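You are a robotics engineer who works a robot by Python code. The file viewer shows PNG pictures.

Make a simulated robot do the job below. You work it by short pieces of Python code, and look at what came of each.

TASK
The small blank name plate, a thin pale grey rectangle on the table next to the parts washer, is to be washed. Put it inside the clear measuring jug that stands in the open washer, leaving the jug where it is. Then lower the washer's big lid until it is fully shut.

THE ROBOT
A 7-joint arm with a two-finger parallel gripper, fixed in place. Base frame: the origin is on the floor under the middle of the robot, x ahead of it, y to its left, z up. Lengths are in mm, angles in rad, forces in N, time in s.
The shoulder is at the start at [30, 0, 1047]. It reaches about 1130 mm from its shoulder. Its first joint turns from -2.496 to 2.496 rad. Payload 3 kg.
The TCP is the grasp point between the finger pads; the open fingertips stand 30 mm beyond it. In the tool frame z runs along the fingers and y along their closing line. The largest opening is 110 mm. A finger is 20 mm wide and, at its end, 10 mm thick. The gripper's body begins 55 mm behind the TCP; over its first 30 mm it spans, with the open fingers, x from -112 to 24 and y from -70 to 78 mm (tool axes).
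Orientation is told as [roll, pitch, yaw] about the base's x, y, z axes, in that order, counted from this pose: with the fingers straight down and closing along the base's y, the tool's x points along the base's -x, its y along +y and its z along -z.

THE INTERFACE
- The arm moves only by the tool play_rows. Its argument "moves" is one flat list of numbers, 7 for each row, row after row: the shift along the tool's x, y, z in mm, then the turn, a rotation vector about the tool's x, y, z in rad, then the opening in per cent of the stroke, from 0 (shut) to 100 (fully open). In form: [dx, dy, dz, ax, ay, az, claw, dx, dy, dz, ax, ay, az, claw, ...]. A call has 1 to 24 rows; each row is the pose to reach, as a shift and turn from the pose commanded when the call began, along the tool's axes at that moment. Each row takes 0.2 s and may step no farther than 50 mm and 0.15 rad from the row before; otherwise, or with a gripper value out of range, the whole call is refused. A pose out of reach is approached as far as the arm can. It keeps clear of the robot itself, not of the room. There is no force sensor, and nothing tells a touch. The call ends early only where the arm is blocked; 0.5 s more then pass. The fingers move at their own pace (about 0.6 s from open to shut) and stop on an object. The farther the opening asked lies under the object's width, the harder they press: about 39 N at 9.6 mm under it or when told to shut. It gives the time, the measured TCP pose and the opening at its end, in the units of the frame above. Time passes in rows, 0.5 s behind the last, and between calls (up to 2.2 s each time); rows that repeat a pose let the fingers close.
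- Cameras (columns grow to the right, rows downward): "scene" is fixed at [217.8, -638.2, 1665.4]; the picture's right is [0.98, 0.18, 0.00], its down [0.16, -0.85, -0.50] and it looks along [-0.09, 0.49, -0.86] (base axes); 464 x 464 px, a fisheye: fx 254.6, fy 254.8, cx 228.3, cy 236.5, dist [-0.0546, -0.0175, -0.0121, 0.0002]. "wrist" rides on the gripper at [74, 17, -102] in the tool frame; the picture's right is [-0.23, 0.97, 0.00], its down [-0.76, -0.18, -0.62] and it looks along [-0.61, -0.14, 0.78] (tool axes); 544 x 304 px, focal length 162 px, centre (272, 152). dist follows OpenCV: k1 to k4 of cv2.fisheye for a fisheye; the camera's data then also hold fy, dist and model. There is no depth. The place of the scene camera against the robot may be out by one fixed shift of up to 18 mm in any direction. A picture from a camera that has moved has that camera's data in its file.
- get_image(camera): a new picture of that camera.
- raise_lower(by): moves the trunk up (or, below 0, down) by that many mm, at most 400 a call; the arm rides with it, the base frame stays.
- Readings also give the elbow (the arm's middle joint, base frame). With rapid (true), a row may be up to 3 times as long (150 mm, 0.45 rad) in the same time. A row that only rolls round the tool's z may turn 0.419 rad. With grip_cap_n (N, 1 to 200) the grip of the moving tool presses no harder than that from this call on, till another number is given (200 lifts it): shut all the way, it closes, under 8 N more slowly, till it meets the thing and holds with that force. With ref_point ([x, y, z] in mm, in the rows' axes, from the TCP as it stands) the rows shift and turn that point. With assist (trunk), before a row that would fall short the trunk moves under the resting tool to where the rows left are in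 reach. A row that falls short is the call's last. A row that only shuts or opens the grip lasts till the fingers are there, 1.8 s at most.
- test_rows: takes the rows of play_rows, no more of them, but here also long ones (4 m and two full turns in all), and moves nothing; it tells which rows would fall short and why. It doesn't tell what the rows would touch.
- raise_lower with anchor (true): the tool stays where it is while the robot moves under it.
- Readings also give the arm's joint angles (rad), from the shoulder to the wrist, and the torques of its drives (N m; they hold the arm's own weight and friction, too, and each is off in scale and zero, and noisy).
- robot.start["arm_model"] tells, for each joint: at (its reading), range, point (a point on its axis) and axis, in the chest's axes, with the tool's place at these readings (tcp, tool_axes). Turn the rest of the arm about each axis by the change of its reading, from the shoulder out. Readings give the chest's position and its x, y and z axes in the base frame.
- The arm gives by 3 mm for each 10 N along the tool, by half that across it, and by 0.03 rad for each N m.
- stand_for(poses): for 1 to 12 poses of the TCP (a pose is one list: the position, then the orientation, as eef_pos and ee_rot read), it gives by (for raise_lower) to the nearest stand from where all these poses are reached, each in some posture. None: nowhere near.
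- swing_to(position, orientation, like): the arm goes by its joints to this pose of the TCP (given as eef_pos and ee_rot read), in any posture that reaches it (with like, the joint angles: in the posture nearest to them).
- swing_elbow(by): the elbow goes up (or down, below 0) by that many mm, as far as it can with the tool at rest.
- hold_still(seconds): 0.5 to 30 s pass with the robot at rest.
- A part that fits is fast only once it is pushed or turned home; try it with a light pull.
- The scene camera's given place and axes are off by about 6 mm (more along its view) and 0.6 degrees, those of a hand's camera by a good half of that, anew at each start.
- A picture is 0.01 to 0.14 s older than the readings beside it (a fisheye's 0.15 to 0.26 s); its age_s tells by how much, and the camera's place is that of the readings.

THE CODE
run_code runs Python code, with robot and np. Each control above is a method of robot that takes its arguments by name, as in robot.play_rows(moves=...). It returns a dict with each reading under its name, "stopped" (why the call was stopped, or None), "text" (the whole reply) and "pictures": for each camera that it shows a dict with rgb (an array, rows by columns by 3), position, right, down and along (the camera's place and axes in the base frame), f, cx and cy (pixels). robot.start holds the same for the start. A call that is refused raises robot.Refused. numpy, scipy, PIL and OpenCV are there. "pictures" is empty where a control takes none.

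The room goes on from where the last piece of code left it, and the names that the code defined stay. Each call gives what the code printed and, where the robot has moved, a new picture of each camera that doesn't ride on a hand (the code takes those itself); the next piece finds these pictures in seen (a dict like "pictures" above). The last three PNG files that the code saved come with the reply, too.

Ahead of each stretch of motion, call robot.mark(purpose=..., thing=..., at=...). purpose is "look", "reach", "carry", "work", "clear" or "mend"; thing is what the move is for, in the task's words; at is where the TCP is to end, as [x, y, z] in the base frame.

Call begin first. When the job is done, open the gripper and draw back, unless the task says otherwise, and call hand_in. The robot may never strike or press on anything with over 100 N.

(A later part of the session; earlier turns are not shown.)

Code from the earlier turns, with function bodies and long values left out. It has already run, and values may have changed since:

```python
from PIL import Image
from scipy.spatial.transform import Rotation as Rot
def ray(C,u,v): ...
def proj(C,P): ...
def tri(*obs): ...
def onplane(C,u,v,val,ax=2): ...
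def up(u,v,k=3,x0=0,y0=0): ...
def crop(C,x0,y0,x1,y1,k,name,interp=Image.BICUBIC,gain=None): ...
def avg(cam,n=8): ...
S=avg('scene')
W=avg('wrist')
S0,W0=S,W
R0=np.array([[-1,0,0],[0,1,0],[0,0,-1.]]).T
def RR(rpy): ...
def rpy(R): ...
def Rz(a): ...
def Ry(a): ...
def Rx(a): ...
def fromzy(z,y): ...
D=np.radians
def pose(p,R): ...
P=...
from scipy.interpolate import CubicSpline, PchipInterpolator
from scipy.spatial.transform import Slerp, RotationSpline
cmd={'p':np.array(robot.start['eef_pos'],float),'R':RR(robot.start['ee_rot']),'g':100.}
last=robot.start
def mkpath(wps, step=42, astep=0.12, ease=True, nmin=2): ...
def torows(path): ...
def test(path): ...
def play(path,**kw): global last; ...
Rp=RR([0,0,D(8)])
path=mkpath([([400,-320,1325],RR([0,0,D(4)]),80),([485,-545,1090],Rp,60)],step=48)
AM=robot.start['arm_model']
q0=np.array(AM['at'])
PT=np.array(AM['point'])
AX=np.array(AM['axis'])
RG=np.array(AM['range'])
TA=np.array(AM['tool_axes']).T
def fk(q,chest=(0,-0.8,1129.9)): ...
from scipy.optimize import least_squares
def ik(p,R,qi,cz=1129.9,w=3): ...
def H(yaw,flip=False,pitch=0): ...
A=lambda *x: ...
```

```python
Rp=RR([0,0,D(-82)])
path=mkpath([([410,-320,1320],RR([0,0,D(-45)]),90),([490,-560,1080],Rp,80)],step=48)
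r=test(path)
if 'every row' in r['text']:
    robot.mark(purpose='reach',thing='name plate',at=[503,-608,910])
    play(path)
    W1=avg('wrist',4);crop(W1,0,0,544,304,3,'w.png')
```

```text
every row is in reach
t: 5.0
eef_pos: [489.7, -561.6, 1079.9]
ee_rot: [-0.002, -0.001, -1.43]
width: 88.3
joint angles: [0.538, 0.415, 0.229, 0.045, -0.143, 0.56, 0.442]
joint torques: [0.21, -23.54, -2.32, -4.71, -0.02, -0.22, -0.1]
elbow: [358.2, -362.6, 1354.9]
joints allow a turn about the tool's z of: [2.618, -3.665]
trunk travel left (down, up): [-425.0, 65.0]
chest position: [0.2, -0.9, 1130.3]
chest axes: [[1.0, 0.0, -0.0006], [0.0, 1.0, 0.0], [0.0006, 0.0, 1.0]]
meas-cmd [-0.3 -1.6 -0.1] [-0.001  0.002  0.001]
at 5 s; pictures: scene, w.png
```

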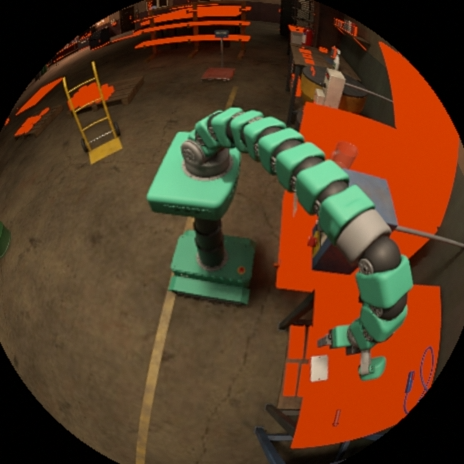

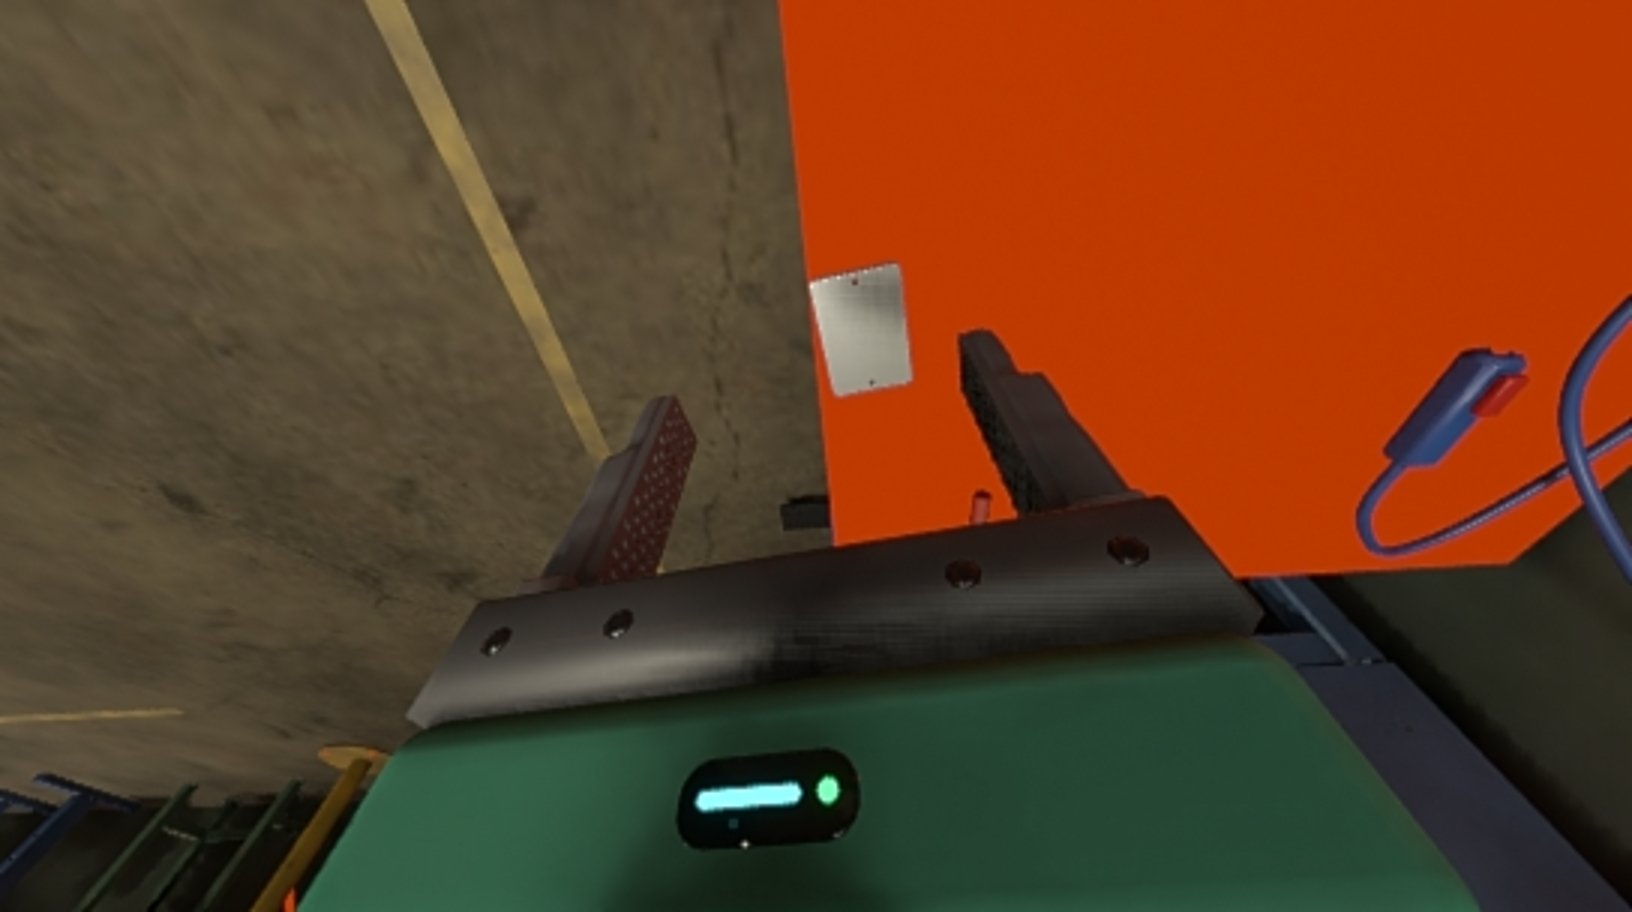

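```python
crop(W1,260,78,316,142,16,'w.png')
print(fk(np.array(last['joint angles'])))
for n,(a,b,c) in {'ctr':((958,1104),(403,385),(864,333))}.items():
    print(tri((S0,*up(*a)),(W1,*up(*c))),tri((W0,*up(*b)),(W1,*up(*c))),tri((S0,*up(*a)),(W0,*up(*b)),(W1,*up(*c))))
S1=avg('scene',4);crop(S1,280,180,440,400,6,'s.png')
print({k:v for k,v in W1.items() if k!='rgb'})
```

```text
(array([ 417.93958972, -476.93850378,  986.93494559]), array([[-0.13713128,  0.99055068,  0.00215002],
       [ 0.99054736,  0.13713754, -0.0031037 ],
       [-0.00336922,  0.00170428, -0.99999295]]), array([[ 2.97000000e+01, -8.00000000e-01,  1.04640000e+03],
       [ 2.53100995e+01,  1.72709384e+00,  1.27520009e+03],
       [ 1.39262273e+02, -7.30954240e+01,  1.32115510e+03],
       [ 2.93151280e+02, -2.86339258e+02,  1.26744243e+03],
       [ 3.32275238e+02, -3.46134220e+02,  1.27559647e+03],
       [ 4.17519759e+02, -4.76311026e+02,  1.18193351e+03],
       [ 4.17643052e+02, -4.76473936e+02,  1.12193386e+03]]))
(array([ 506. , -612.3,  893.3]), [9.6, 9.6]) (array([ 518., -636.,  853.]), [1.6, 1.6]) (array([ 509.9, -613.5,  878.2]), [9.5, 4.3, 11.7])
{'position': array([ 496.7, -485.5, 1182.1]), 'right': array([ 0.9959, -0.09  , -0.0016]), 'down': array([-0.0693, -0.7774,  0.6251]), 'along': array([-0.0576, -0.6226, -0.7805]), 'f': 161.6, 'cx': 272.0, 'cy': 152.0, 'age_s': 0.037}
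at 5 s; pictures: w.png, s.png
```

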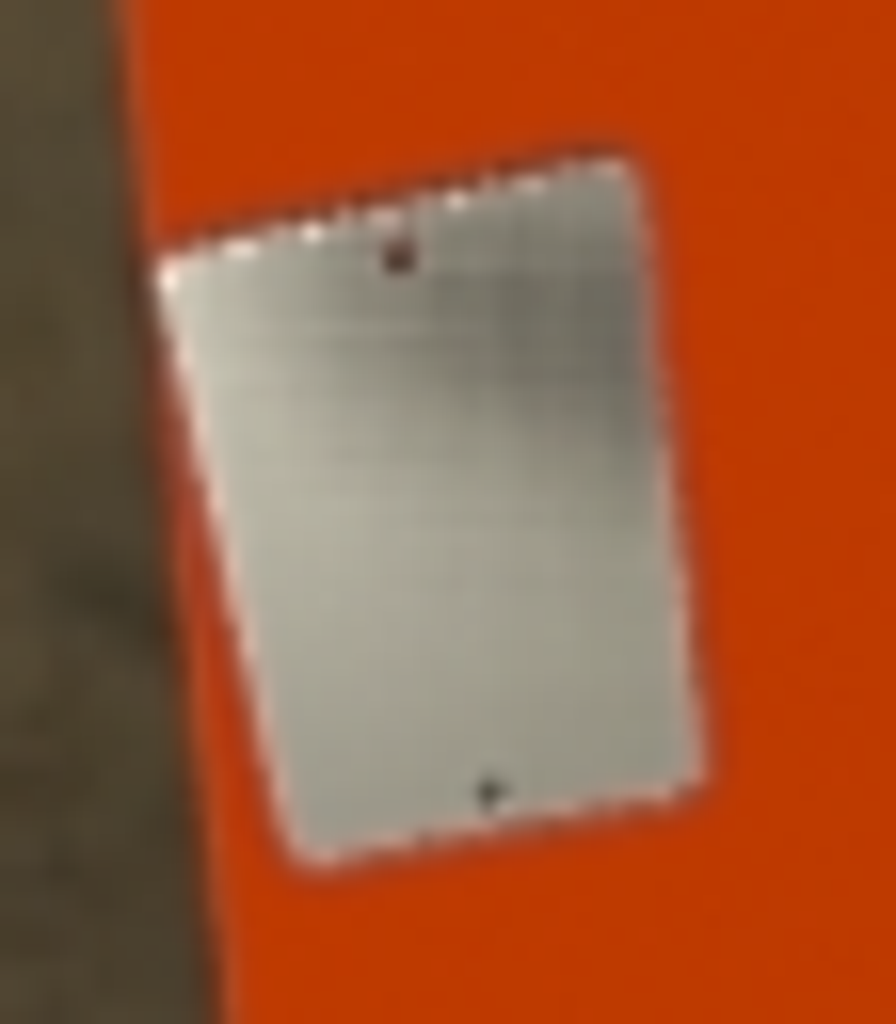

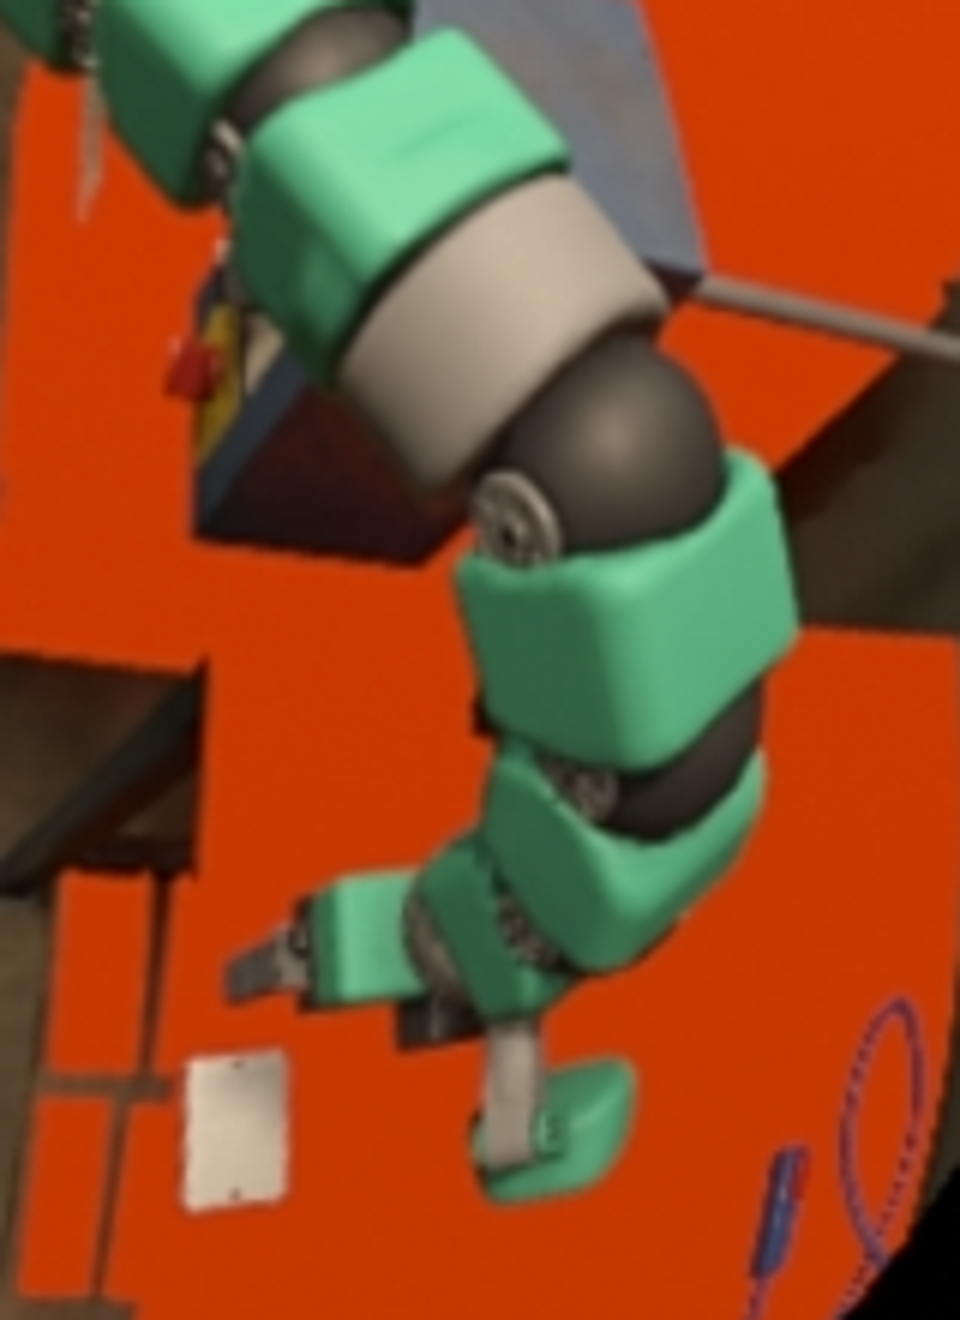

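```python
c1={'a':(150,255),'b':(640,145),'c':(718,795),'d':(292,880),'h1':(398,257),'h2':(488,792)}
c1={k:up(*v,16,260,78) for k,v in c1.items()}
for z in (853,870):
    print(z,{k:onplane(W1,*v,z) for k,v in c1.items()})
    print([onplane(W1,*up(*p),z) for p in [(779,0),(833,540)]])
```

```text
853 {'a': array([ 479.8, -596.4,  853. ]), 'b': array([ 541.3, -588.4,  853. ]), 'c': array([ 554. , -681.2,  853. ]), 'd': array([ 491.5, -690.1,  853. ]), 'h1': array([ 511.1, -599.5,  853. ]), 'h2': array([ 520.8, -677.8,  853. ])}
[array([ 479.8, -457.3,  853. ]), array([ 478.8, -856.2,  853. ])]
870 {'a': array([ 480.7, -590.7,  870. ]), 'b': array([ 539. , -583.1,  870. ]), 'c': array([ 551.1, -671.1,  870. ]), 'd': array([ 491.7, -679.6,  870. ]), 'h1': array([ 510.3, -593.6,  870. ]), 'h2': array([ 519.6, -667.8,  870. ])}
[array([ 480.7, -458.8,  870. ]), array([ 479.7, -837. ,  870. ])]
at 5 s; pictures: none, as the robot has not moved
```

```python
robot.mark(purpose='reach',thing='name plate',at=[516,-636,940])
Rp=RR([0,0,D(-82.5)])
path=mkpath([([516,-636,945],Rp,76)],step=40)
play(path)
W2=avg('wrist',4);crop(W2,0,0,544,304,3,'w.png');crop(W2,210,70,340,190,9,'w2.png')
```

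```text
t: 7.0
eef_pos: [505.3, -608.3, 995.7]
ee_rot: [-0.004, -0.001, -1.437]
width: 84.2
joint angles: [0.894, 0.557, 0.009, -0.106, -0.002, 0.632, 0.525]
joint torques: [-0.3, -27.26, 0.2, -5.08, 0.1, -0.19, -0.08]
elbow: [356.7, -418.9, 1229.9]
out of reach, approached as far as the arm can: row 4 (row 4: the arm can't take that pose from this posture; short by 39.0 mm and 0.0 rad)
joints allow a turn about the tool's z of: [2.443, -3.491]
trunk travel left (down, up): [-425.0, 65.0]
chest position: [0.6, -0.6, 1132.4]
chest axes: [[1.0, 0.0, -0.0006], [0.0, 1.0, 0.0001], [0.0006, -0.0001, 1.0]]
meas-cmd [-10.7  27.7  50.7] [-0.002  0.004  0.003]
at 7 s; pictures: scene, w.png, w2.png
```

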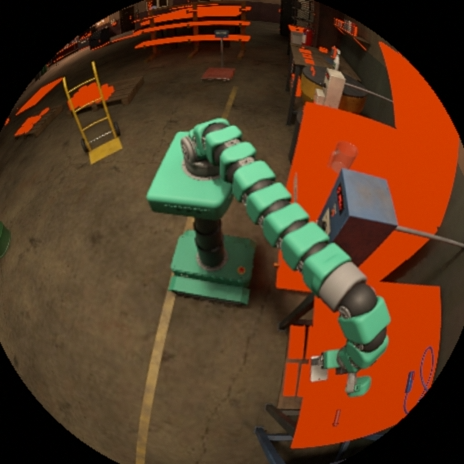

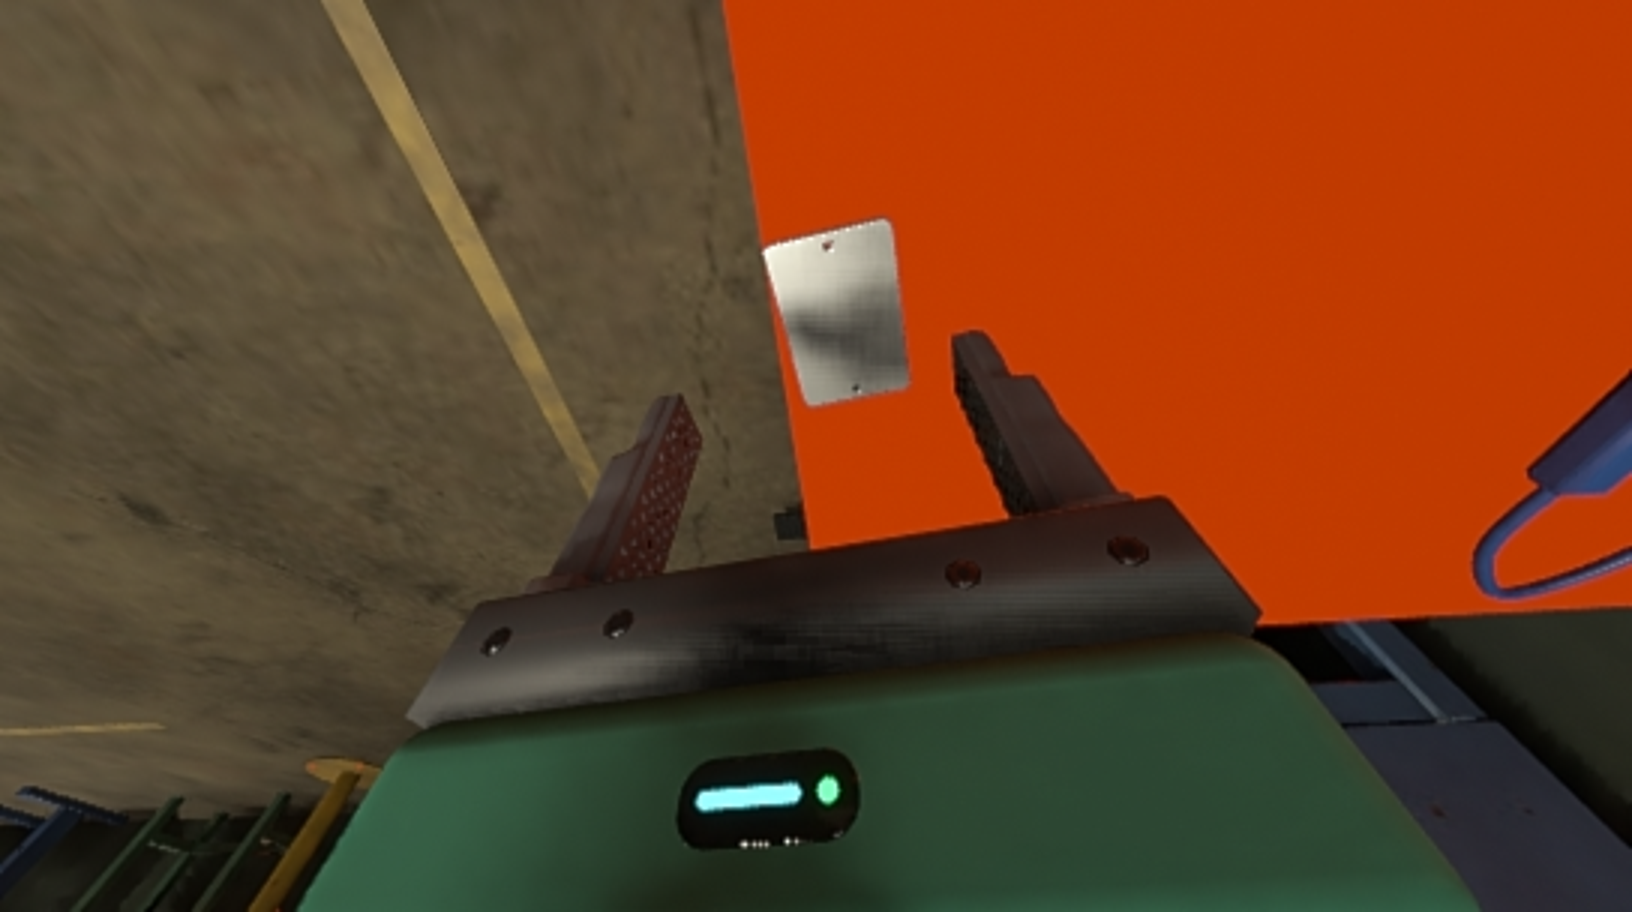

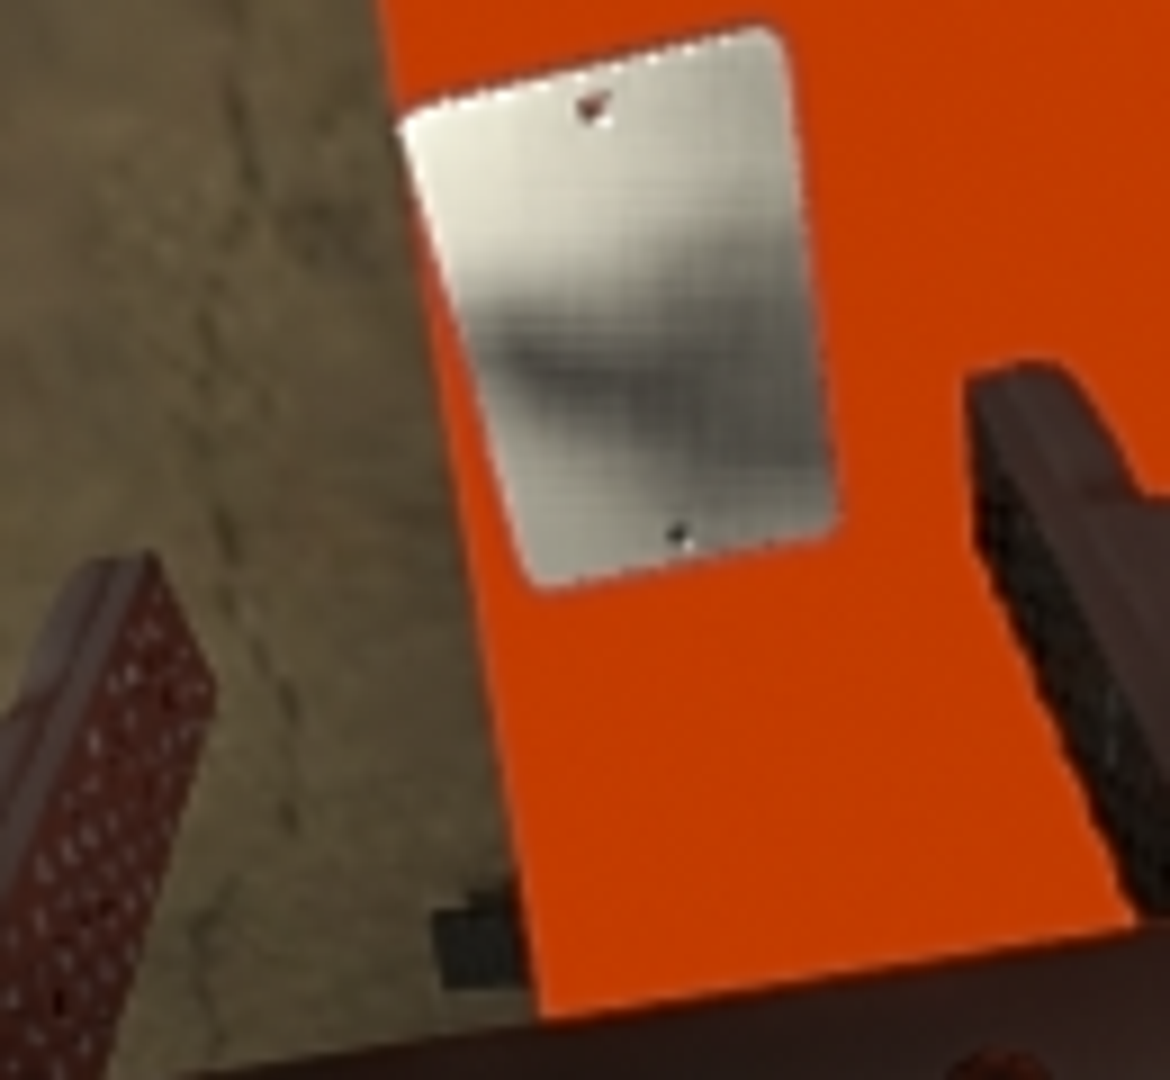

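```python
cmd['p']=np.array(last['eef_pos']);cmd['R']=Rp
c2={'a':(393,113),'b':(785,15),'c':(845,533),'d':(532,598),'h1':(592,106),'h2':(679,534)}
c2={k:up(*v,9,210,70) for k,v in c2.items()}
for k in c1: print(k,tri((W1,*c1[k]),(W2,*c2[k])))
print('ctr',tri((W0,*up(403,385)),(W2,*np.mean([c2['h1'],c2['h2']],axis=0))))
P={'press':pose([516,-636,883],Rp),'dragend':pose([490,-620,883],RR([0,0,D(-15)])),
'pinch':pose([430,-610,855],H(-15,True)),'pinchpre':pose([380,-600,855],H(-15,True)),'hover':pose([505,-608,996],Rp)}
for n,p in P.items(): print(n,robot.stand_for(poses=[p])['text'])
print(robot.stand_for(poses=list(P.values()))['text'])
test([(A(516,-636,883),Rp,76)])
for r_ in (700,740,780,800,820,850):
    d=A(486,-636,0);d/=np.linalg.norm(d)
    print(r_,[ (z,robot.stand_for(poses=[pose(A(30,0,z)+d*r_,Rp)])['by']) for z in (800,880,960,1040)])
```

```text
a (array([ 480.6, -592.3,  864.8]), [0.2, 0.2])
b (array([ 539.1, -582.4,  871.9]), [0.4, 0.4])
c (array([ 560.3, -704. ,  813.9]), [0.6, 0.6])
d (array([ 491.3, -691.2,  850.4]), [0.5, 0.5])
h1 (array([ 510.6, -591.7,  874.3]), [0.6, 0.6])
h2 (array([ 522.1, -688. ,  835. ]), [0.3, 0.3])
ctr (array([ 516.7, -630.6,  857.9]), [1.2, 1.2])
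press by: None
dragend by: 0.0
pinch by: 0.0
pinchpre by: 0.0
hover by: 0.0
by: None
would fall short: row 1 (row 1: the arm can't take that pose from this posture; short by 107.0 mm and 0.0 rad; no clear posture reaches the last pose from here; it does with the tool turned by [0.035, -0.262, 0.0] rad about the base axes; with assist the robot looks for a place from which the rows are in reach)
700 [(800, 0.0), (880, 0.0), (960, 0.0), (1040, 0.0)]
740 [(800, 0.0), (880, 0.0), (960, 0.0), (1040, 0.0)]
780 [(800, None), (880, None), (960, None), (1040, None)]
800 [(800, None), (880, None), (960, None), (1040, None)]
820 [(800, None), (880, None), (960, None), (1040, None)]
850 [(800, None), (880, None), (960, None), (1040, None)]
at 7 s; pictures: scene
```

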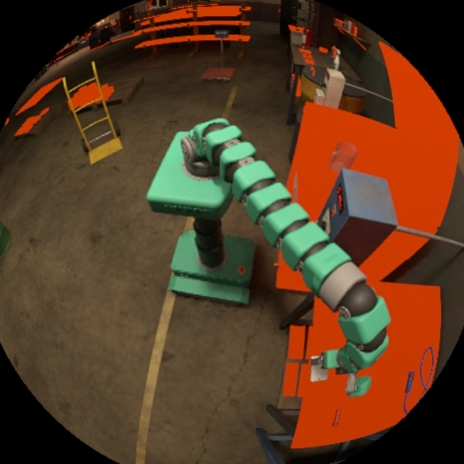

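```python
def G(yaw,lean=0,side=0): # fingers down; lean>0: tips go toward tool -x
    return RR([0,0,D(yaw)])@Ry(D(-lean))@Rx(D(side))
print(G(-82.5,10)[:,2])
for y in (-603,-615,-630):
  for lean in (0,3,6,10,15):
    p=A(511+(-600-y)*0.13,y,888)
    r=robot.test_rows(moves=torows([(p+A(0,0,50),G(-82.5,lean),76),(p,G(-82.5,lean),76)]))
    print(y,lean,robot.stand_for(poses=[pose(p,G(-82.5,lean))])['by'],r['text'][:150])
crop(W1,444,100,544,200,9,'w.png');crop(W2,444,110,544,210,9,'w2.png')
```

```text
[ 0.02266564 -0.17216259 -0.98480775]
-603 0 0.0 every row is in reach
-603 3 0.0 every row is in reach
-603 6 0.0 every row is in reach
-603 10 0.0 every row is in reach
-603 15 0.0 every row is in reach
-615 0 None would fall short: row 1, 2 (row 1: the arm can't take that pose from this posture; short by 39.0 mm and 0.0 rad; no clear posture reaches the last pos
-615 3 0.0 every row is in reach
-615 6 0.0 every row is in reach
-615 10 0.0 every row is in reach
-615 15 0.0 every row is in reach
-630 0 None would fall short: row 1, 2 (row 1: the arm can't take that pose from this posture; short by 60.0 mm and 0.0 rad; no clear posture reaches the last pos
-630 3 None would fall short: row 1, 2 (row 1: the arm can't take that pose from this posture; short by 53.0 mm and 0.052 rad; no clear posture reaches the last p
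-630 6 None every row is in reach
-630 10 0.0 every row is in reach
-630 15 0.0 every row is in reach
at 7 s; pictures: scene, w.png, w2.png
```

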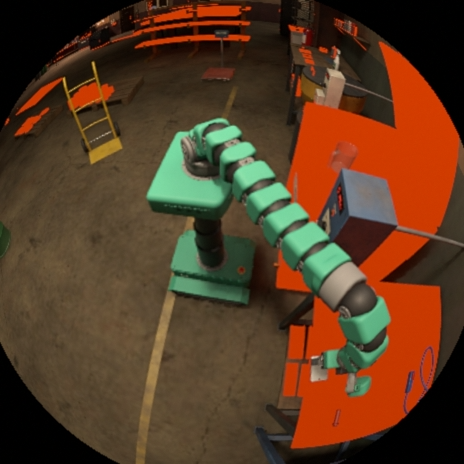

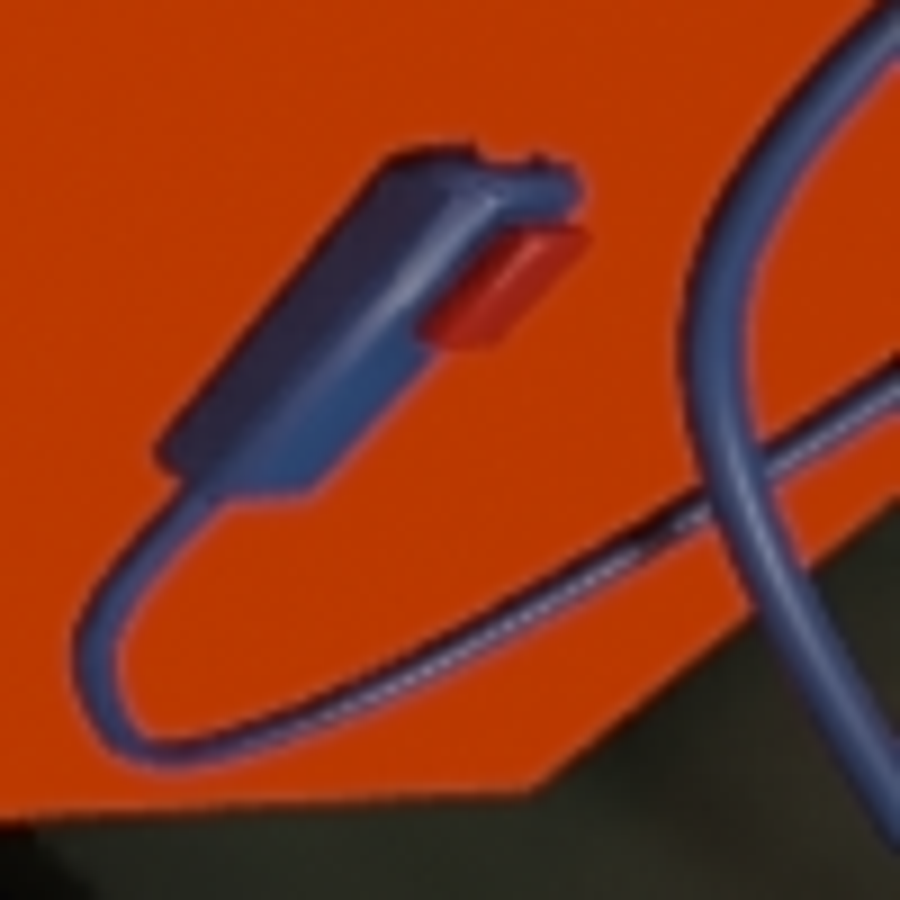

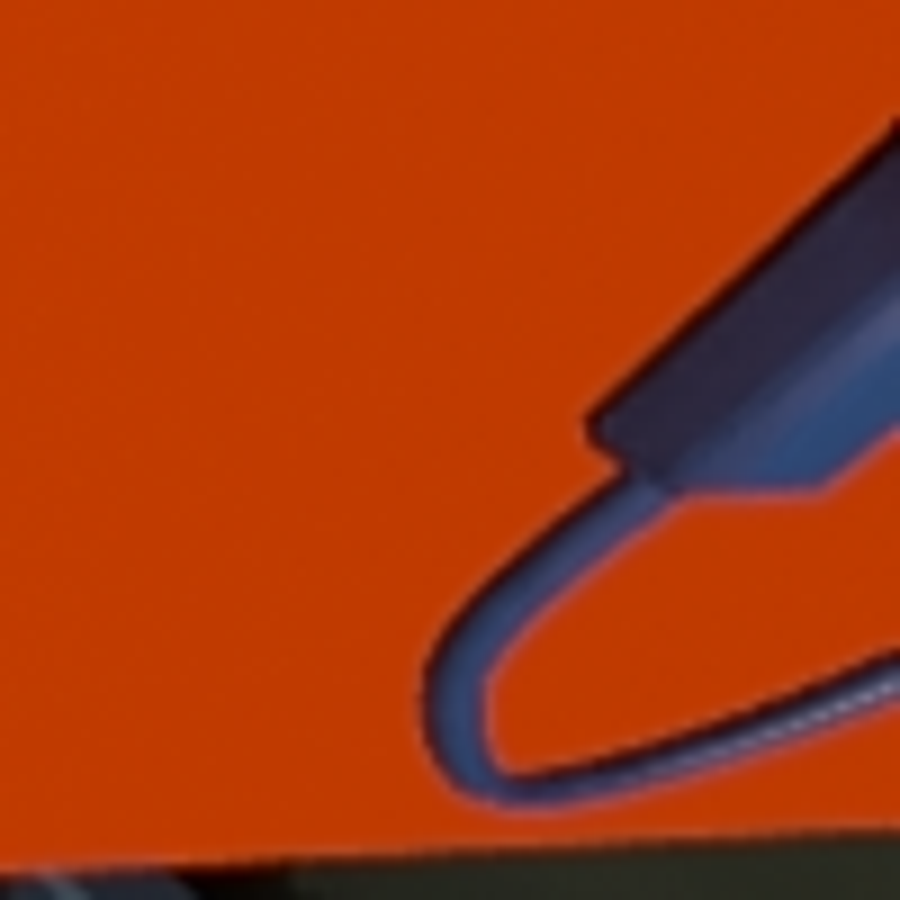

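```python
print(tri((W1,*up(158,455,9,444,100)),(W2,*up(588,425,9,444,110))))
Rg=G(-82.5,2)
path=mkpath([([511,-605,920],Rg,70)],step=35)
r=test(path)
if 'every row' in r['text']:
    robot.mark(purpose='reach',thing='name plate',at=[511,-605,890])
    play(path)
    W3=avg('wrist',4);crop(W3,0,0,544,304,3,'w.png');crop(W3,210,80,340,190,9,'w2.png')
```

```text
(array([ 944.9, -774.7,  862.5]), [1.4, 1.4])
every row is in reach
t: 8.8
eef_pos: [508.6, -604.7, 919.7]
ee_rot: [0.0, -0.035, -1.44]
width: 77.4
joint angles: [0.883, 0.536, 0.007, -0.003, -0.017, 0.504, 0.545]
joint torques: [0.16, -26.4, 0.2, -4.46, -0.06, -0.42, -0.13]
elbow: [365.6, -413.5, 1216.9]
joints allow a turn about the tool's z of: [2.443, -3.491]
trunk travel left (down, up): [-425.0, 65.0]
chest position: [0.7, 0.3, 1134.2]
chest axes: [[1.0, 0.0, -0.0006], [0.0, 1.0, 0.0001], [0.0006, -0.0001, 1.0]]
meas-cmd [-2.4  0.3 -0.3] [-0. -0. -0.]
at 9 s; pictures: scene, w.png, w2.png
```

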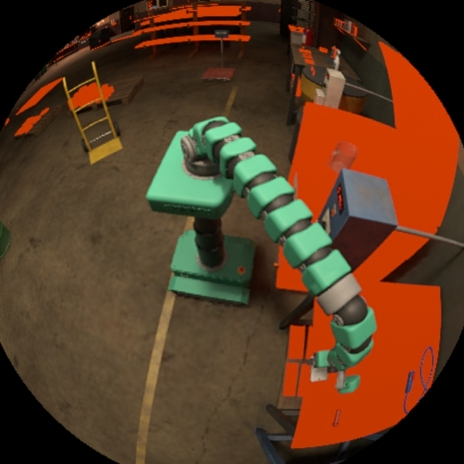

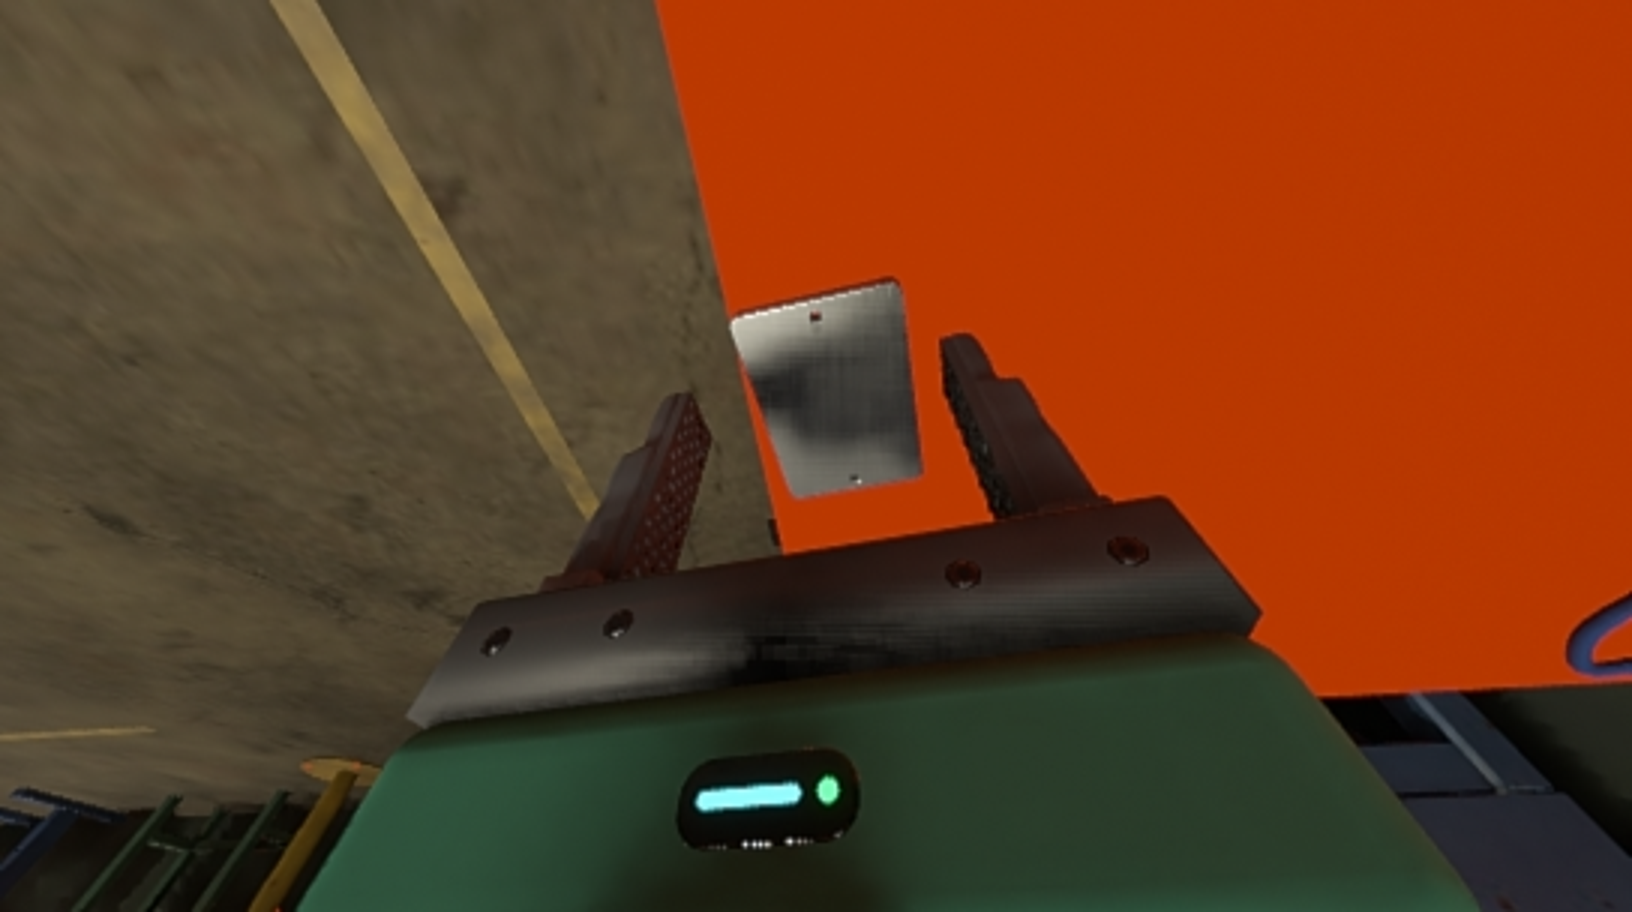

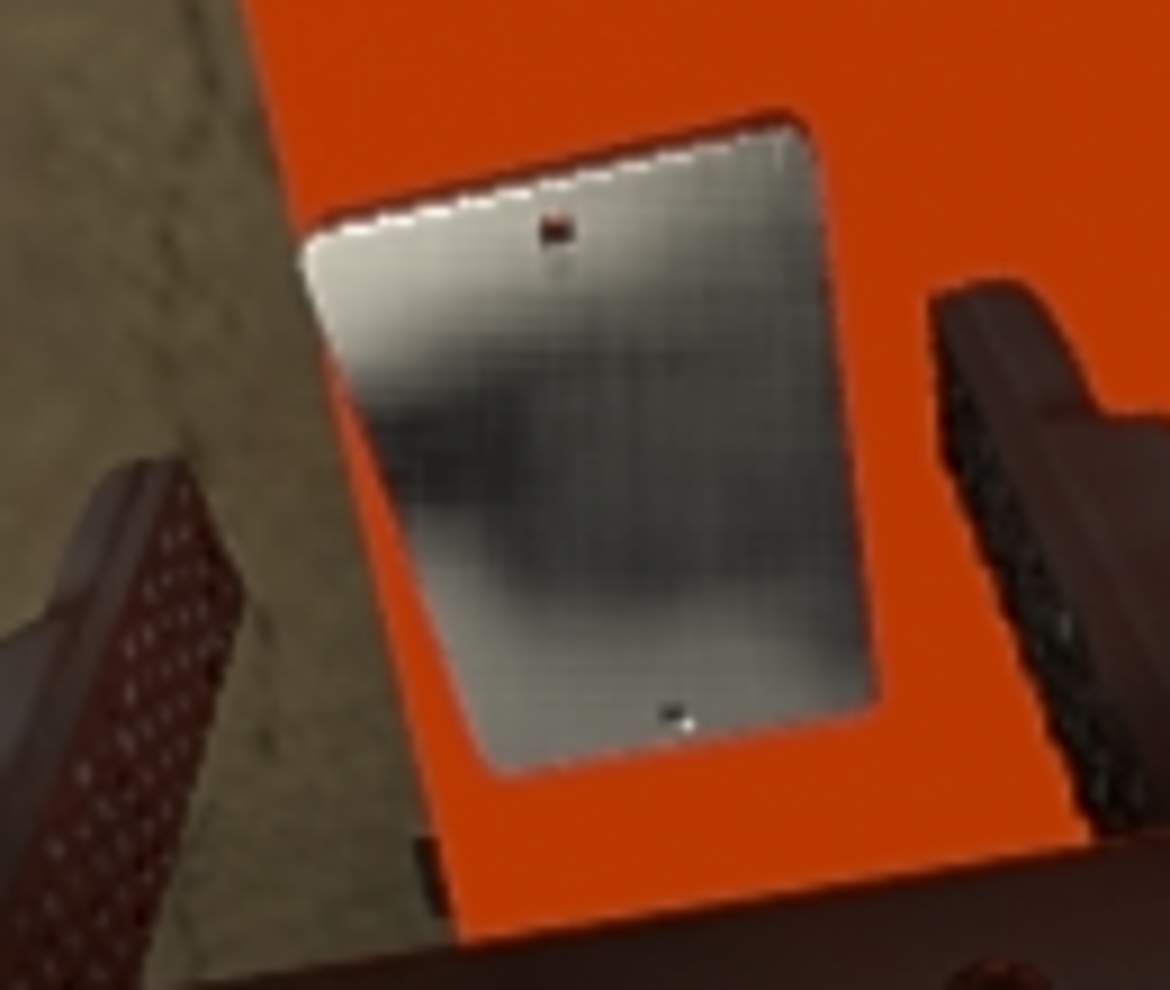

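```python
c3={'a':(293,238),'b':(812,118),'c':(882,708),'d':(494,782),'h1':(556,230),'h2':(677,715)}
c3={k:up(*v,9,210,80) for k,v in c3.items()}
for k in c1: print(k,tri((W1,*c1[k]),(W3,*c3[k])),tri((W2,*c2[k]),(W3,*c3[k])),tri((W1,*c1[k]),(W2,*c2[k]),(W3,*c3[k])))
def tool2w(r,pts): return np.array(r['eef_pos'])+np.atleast_2d(pts)@RR(r['ee_rot']).T
w_=last['width']/2
tp=[(10,-w_,30),(-10,-w_,30),(10,w_,30),(-10,w_,30)]
print((proj(W3,tool2w(last,tp))-[210,80]+.5)*9-.5)
print('observed',[(180,455),(245,595),(928,297),(942,455)])
print([onplane(W3,*up(*p),860) for p in [(656,0),(783,552)]])
crop(W3,236,86,306,116,16,'w2.png',Image.NEAREST)
```

```text
a (array([ 480.6, -590.9,  868.9]), [0.1, 0.1]) (array([ 481.1, -590.6,  869.7]), [0.4, 0.4]) (array([ 480.8, -591.1,  868.6]), [0.2, 0.5, 0.3])
b (array([ 538.2, -584.4,  866. ]), [1.3, 1.3]) (array([ 538.2, -583.4,  868.3]), [1.7, 1.7]) (array([ 538.5, -583.3,  868.8]), [0.7, 1.3, 2.0])
c (array([ 551.7, -679.1,  856.8]), [1.7, 1.7]) (array([ 550.6, -675.3,  860.6]), [1.5, 1.5]) (array([ 551.7, -677.2,  858.6]), [1.4, 1.1, 2.1])
d (array([ 490.9, -684.6,  861.3]), [0.8, 0.8]) (array([ 491.5, -681.7,  864. ]), [0.9, 0.9]) (array([ 491.4, -683.7,  862.1]), [0.7, 0.9, 1.1])
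h1 (array([ 509.7, -593.2,  869.4]), [0.9, 0.9]) (array([ 510.1, -592.1,  870.8]), [1.0, 1.0]) (array([ 510.2, -592.5,  870.9]), [0.7, 1.0, 1.2])
h2 (array([ 519.5, -672. ,  862.6]), [0.6, 0.6]) (array([ 519.9, -670.1,  864.6]), [1.1, 1.1]) (array([ 519.9, -671.3,  863.3]), [0.4, 1.1, 1.1])
[[177.92053176 427.07344273]
 [247.63880666 581.02875626]
 [939.02006057 265.31044199]
 [952.50778842 443.57573809]]
observed [(180, 455), (245, 595), (928, 297), (942, 455)]
[array([ 479.1, -514.2,  860. ]), array([ 479.3, -722.5,  860. ])]
at 9 s; pictures: w2.png
```

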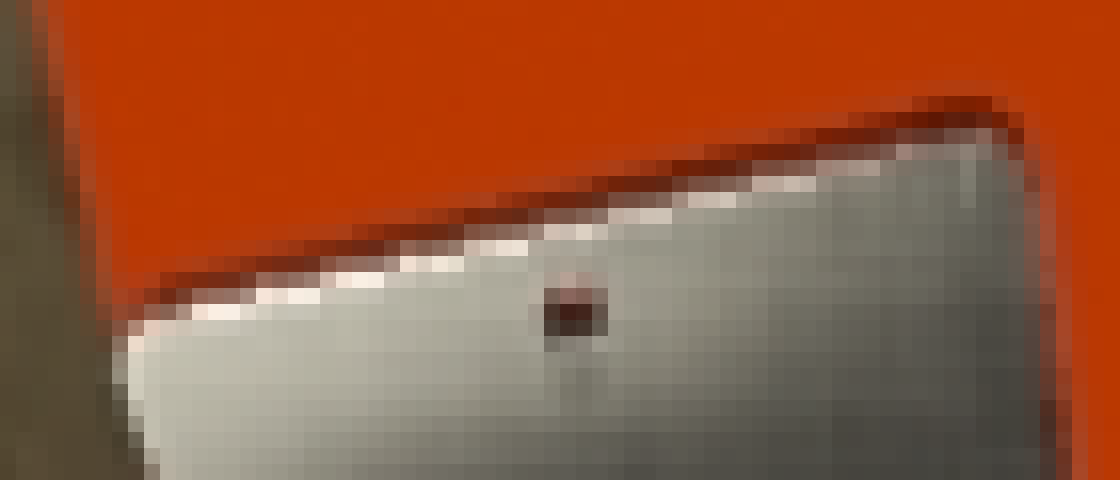

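```python
path=[(A(512.5,-605,908),Rg,69),(A(512.5,-605,898),Rg,68),(A(512.5,-605,893),Rg,68),(A(512.5,-605,890),Rg,68)]
r=test(path)
if 'every row' in r['text']:
    play(path)
    W4=avg('wrist',4);crop(W4,210,90,340,190,9,'w2.png')
```

```text
every row is in reach
t: 9.9
eef_pos: [512.0, -604.7, 889.8]
ee_rot: [0.0, -0.035, -1.44]
width: 74.6
joint angles: [0.876, 0.564, 0.01, -0.024, -0.016, 0.506, 0.545]
joint torques: [0.02, -25.08, -0.05, -7.48, -0.03, 0.08, -0.09]
elbow: [367.2, -417.4, 1186.6]
joints allow a turn about the tool's z of: [2.443, -3.491]
trunk travel left (down, up): [-430.0, 60.0]
chest position: [0.6, 0.4, 1134.2]
chest axes: [[1.0, 0.0, -0.0006], [0.0, 1.0, 0.0], [0.0006, 0.0, 1.0]]
meas-cmd [-0.5  0.3 -0.2] [-0. -0. -0.]
at 10 s; pictures: scene, w2.png
```

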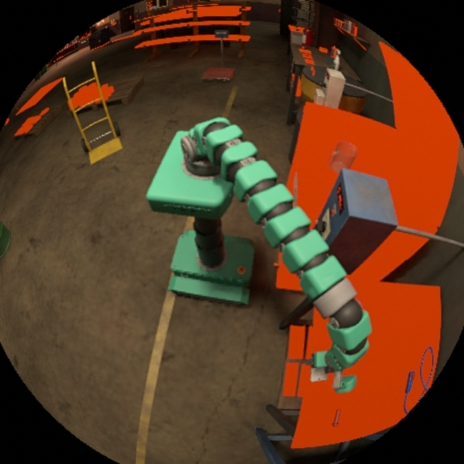

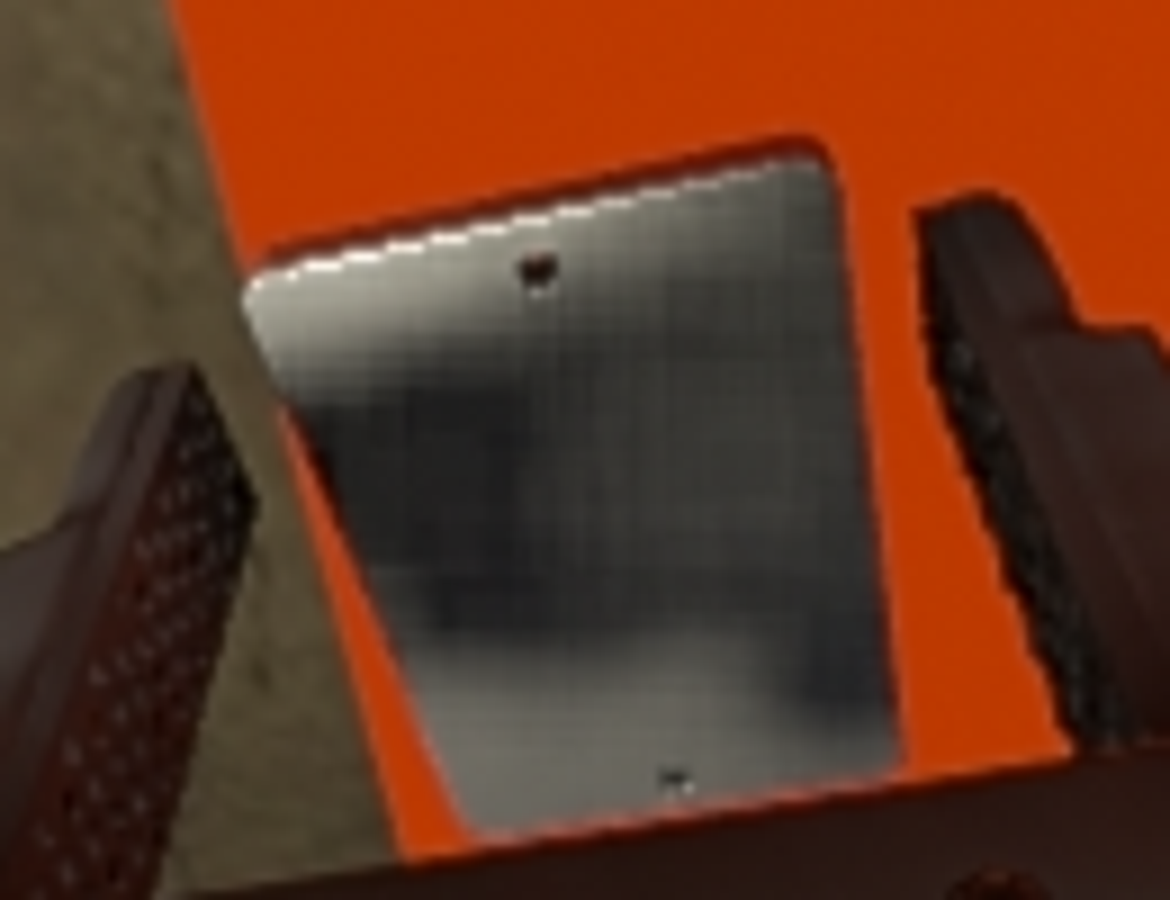

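```python
c4={'a':(234,277),'b':(838,152),'c':(910,770),'d':(474,845),'h1':(537,271),'h2':(676,779)}
c4={k:up(*v,9,210,90) for k,v in c4.items()}
for k in c1: print(k,tri((W3,*c3[k]),(W4,*c4[k])),tri((W2,*c2[k]),(W4,*c4[k])),tri((W1,*c1[k]),(W2,*c2[k]),(W3,*c3[k]),(W4,*c4[k])))
for z in (856,860,864):
    q={k:onplane(W4,*v,z) for k,v in c4.items()}
    print(z,[round(np.linalg.norm(q[a]-q[b]),1) for a,b in [('a','b'),('c','d'),('a','d'),('b','c'),('h1','h2')]])
    for C,c in ((W1,c1),(W2,c2),(W3,c3)):
        q={k:onplane(C,*v,z) for k,v in c.items()}
        print('   ',[round(np.linalg.norm(q[a]-q[b]),1) for a,b in [('a','b'),('c','d'),('a','d'),('b','c'),('h1','h2')]])
```

```text
a (array([ 475.6, -601.4,  845.5]), [0.6, 0.6]) (array([ 480.5, -593.2,  861.2]), [0.4, 0.4]) (array([ 480.2, -593.1,  862.4]), [0.2, 0.4, 1.2, 1.0])
b (array([ 538.5, -584.6,  865. ]), [1.5, 1.5]) (array([ 540. , -583.7,  866.3]), [0.1, 0.1]) (array([ 539.1, -584. ,  866.3]), [0.5, 1.1, 2.2, 0.8])
c (array([ 550. , -672.1,  863.9]), [1.7, 1.7]) (array([ 552.1, -674.6,  861.6]), [0.2, 0.2]) (array([ 551.8, -676.4,  859.8]), [1.2, 0.8, 2.4, 0.9])
d (array([ 491. , -686.2,  859.6]), [1.1, 1.1]) (array([ 492.5, -682.9,  862.5]), [0.2, 0.2]) (array([ 491.6, -684.2,  861.4]), [0.6, 0.8, 1.4, 0.9])
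h1 (array([ 509.3, -601.1,  851.1]), [1.1, 1.1]) (array([ 511.1, -594.2,  864.1]), [0.1, 0.1]) (array([ 510.4, -594.8,  863.9]), [0.8, 0.9, 1.6, 0.9])
h2 (array([ 520.1, -672.6,  862. ]), [1.2, 1.2]) (array([ 521.1, -670.6,  863.8]), [0.1, 0.1]) (array([ 520.3, -671.6,  862.9]), [0.4, 0.8, 1.4, 1.0])
856 [np.float64(62.7), np.float64(63.1), np.float64(95.6), np.float64(93.4), np.float64(81.6)]
    [np.float64(61.4), np.float64(62.6), np.float64(93.6), np.float64(92.9), np.float64(78.2)]
    [np.float64(62.4), np.float64(61.8), np.float64(93.4), np.float64(92.7), np.float64(79.6)]
    [np.float64(61.3), np.float64(61.5), np.float64(93.9), np.float64(92.3), np.float64(80.1)]
860 [np.float64(60.7), np.float64(61.3), np.float64(92.8), np.float64(90.6), np.float64(79.3)]
    [np.float64(60.7), np.float64(61.8), np.float64(92.5), np.float64(91.7), np.float64(77.3)]
    [np.float64(61.4), np.float64(60.9), np.float64(92.0), np.float64(91.2), np.float64(78.4)]
    [np.float64(59.7), np.float64(60.0), np.float64(91.5), np.float64(89.9), np.float64(78.2)]
864 [np.float64(58.9), np.float64(59.4), np.float64(89.9), np.float64(87.8), np.float64(76.9)]
    [np.float64(59.9), np.float64(61.1), np.float64(91.3), np.float64(90.5), np.float64(76.3)]
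    [np.float64(60.3), np.float64(59.7), np.float64(90.4), np.float64(89.7), np.float64(76.9)]
    [np.float64(58.3), np.float64(58.4), np.float64(89.3), np.float64(87.7), np.float64(76.2)]
at 10 s; pictures: none, as the robot has not moved
```

```python
play([(A(512.5,-605,888),Rg,65),(A(512.5,-605,886),Rg,63)])
W5=avg('wrist',4);crop(W5,210,90,340,190,9,'w2.png')
```

```text
t: 10.8
eef_pos: [512.5, -604.9, 889.4]
ee_rot: [0.008, -0.034, -1.44]
width: 69.4
joint angles: [0.88, 0.564, 0.01, -0.023, -0.007, 0.504, 0.538]
joint torques: [0.42, -9.47, 0.65, 2.51, -0.37, -0.18, -0.09]
elbow: [363.8, -414.0, 1188.3]
joints allow a turn about the tool's z of: [2.443, -3.491]
trunk travel left (down, up): [-430.0, 60.0]
chest position: [0.2, 0.6, 1134.2]
chest axes: [[1.0, 0.0, -0.0001], [0.0, 1.0, -0.0002], [0.0001, 0.0002, 1.0]]
meas-cmd [0.  0.1 3.4] [ 0.002 -0.008  0.   ]
at 11 s; pictures: scene, w2.png
```

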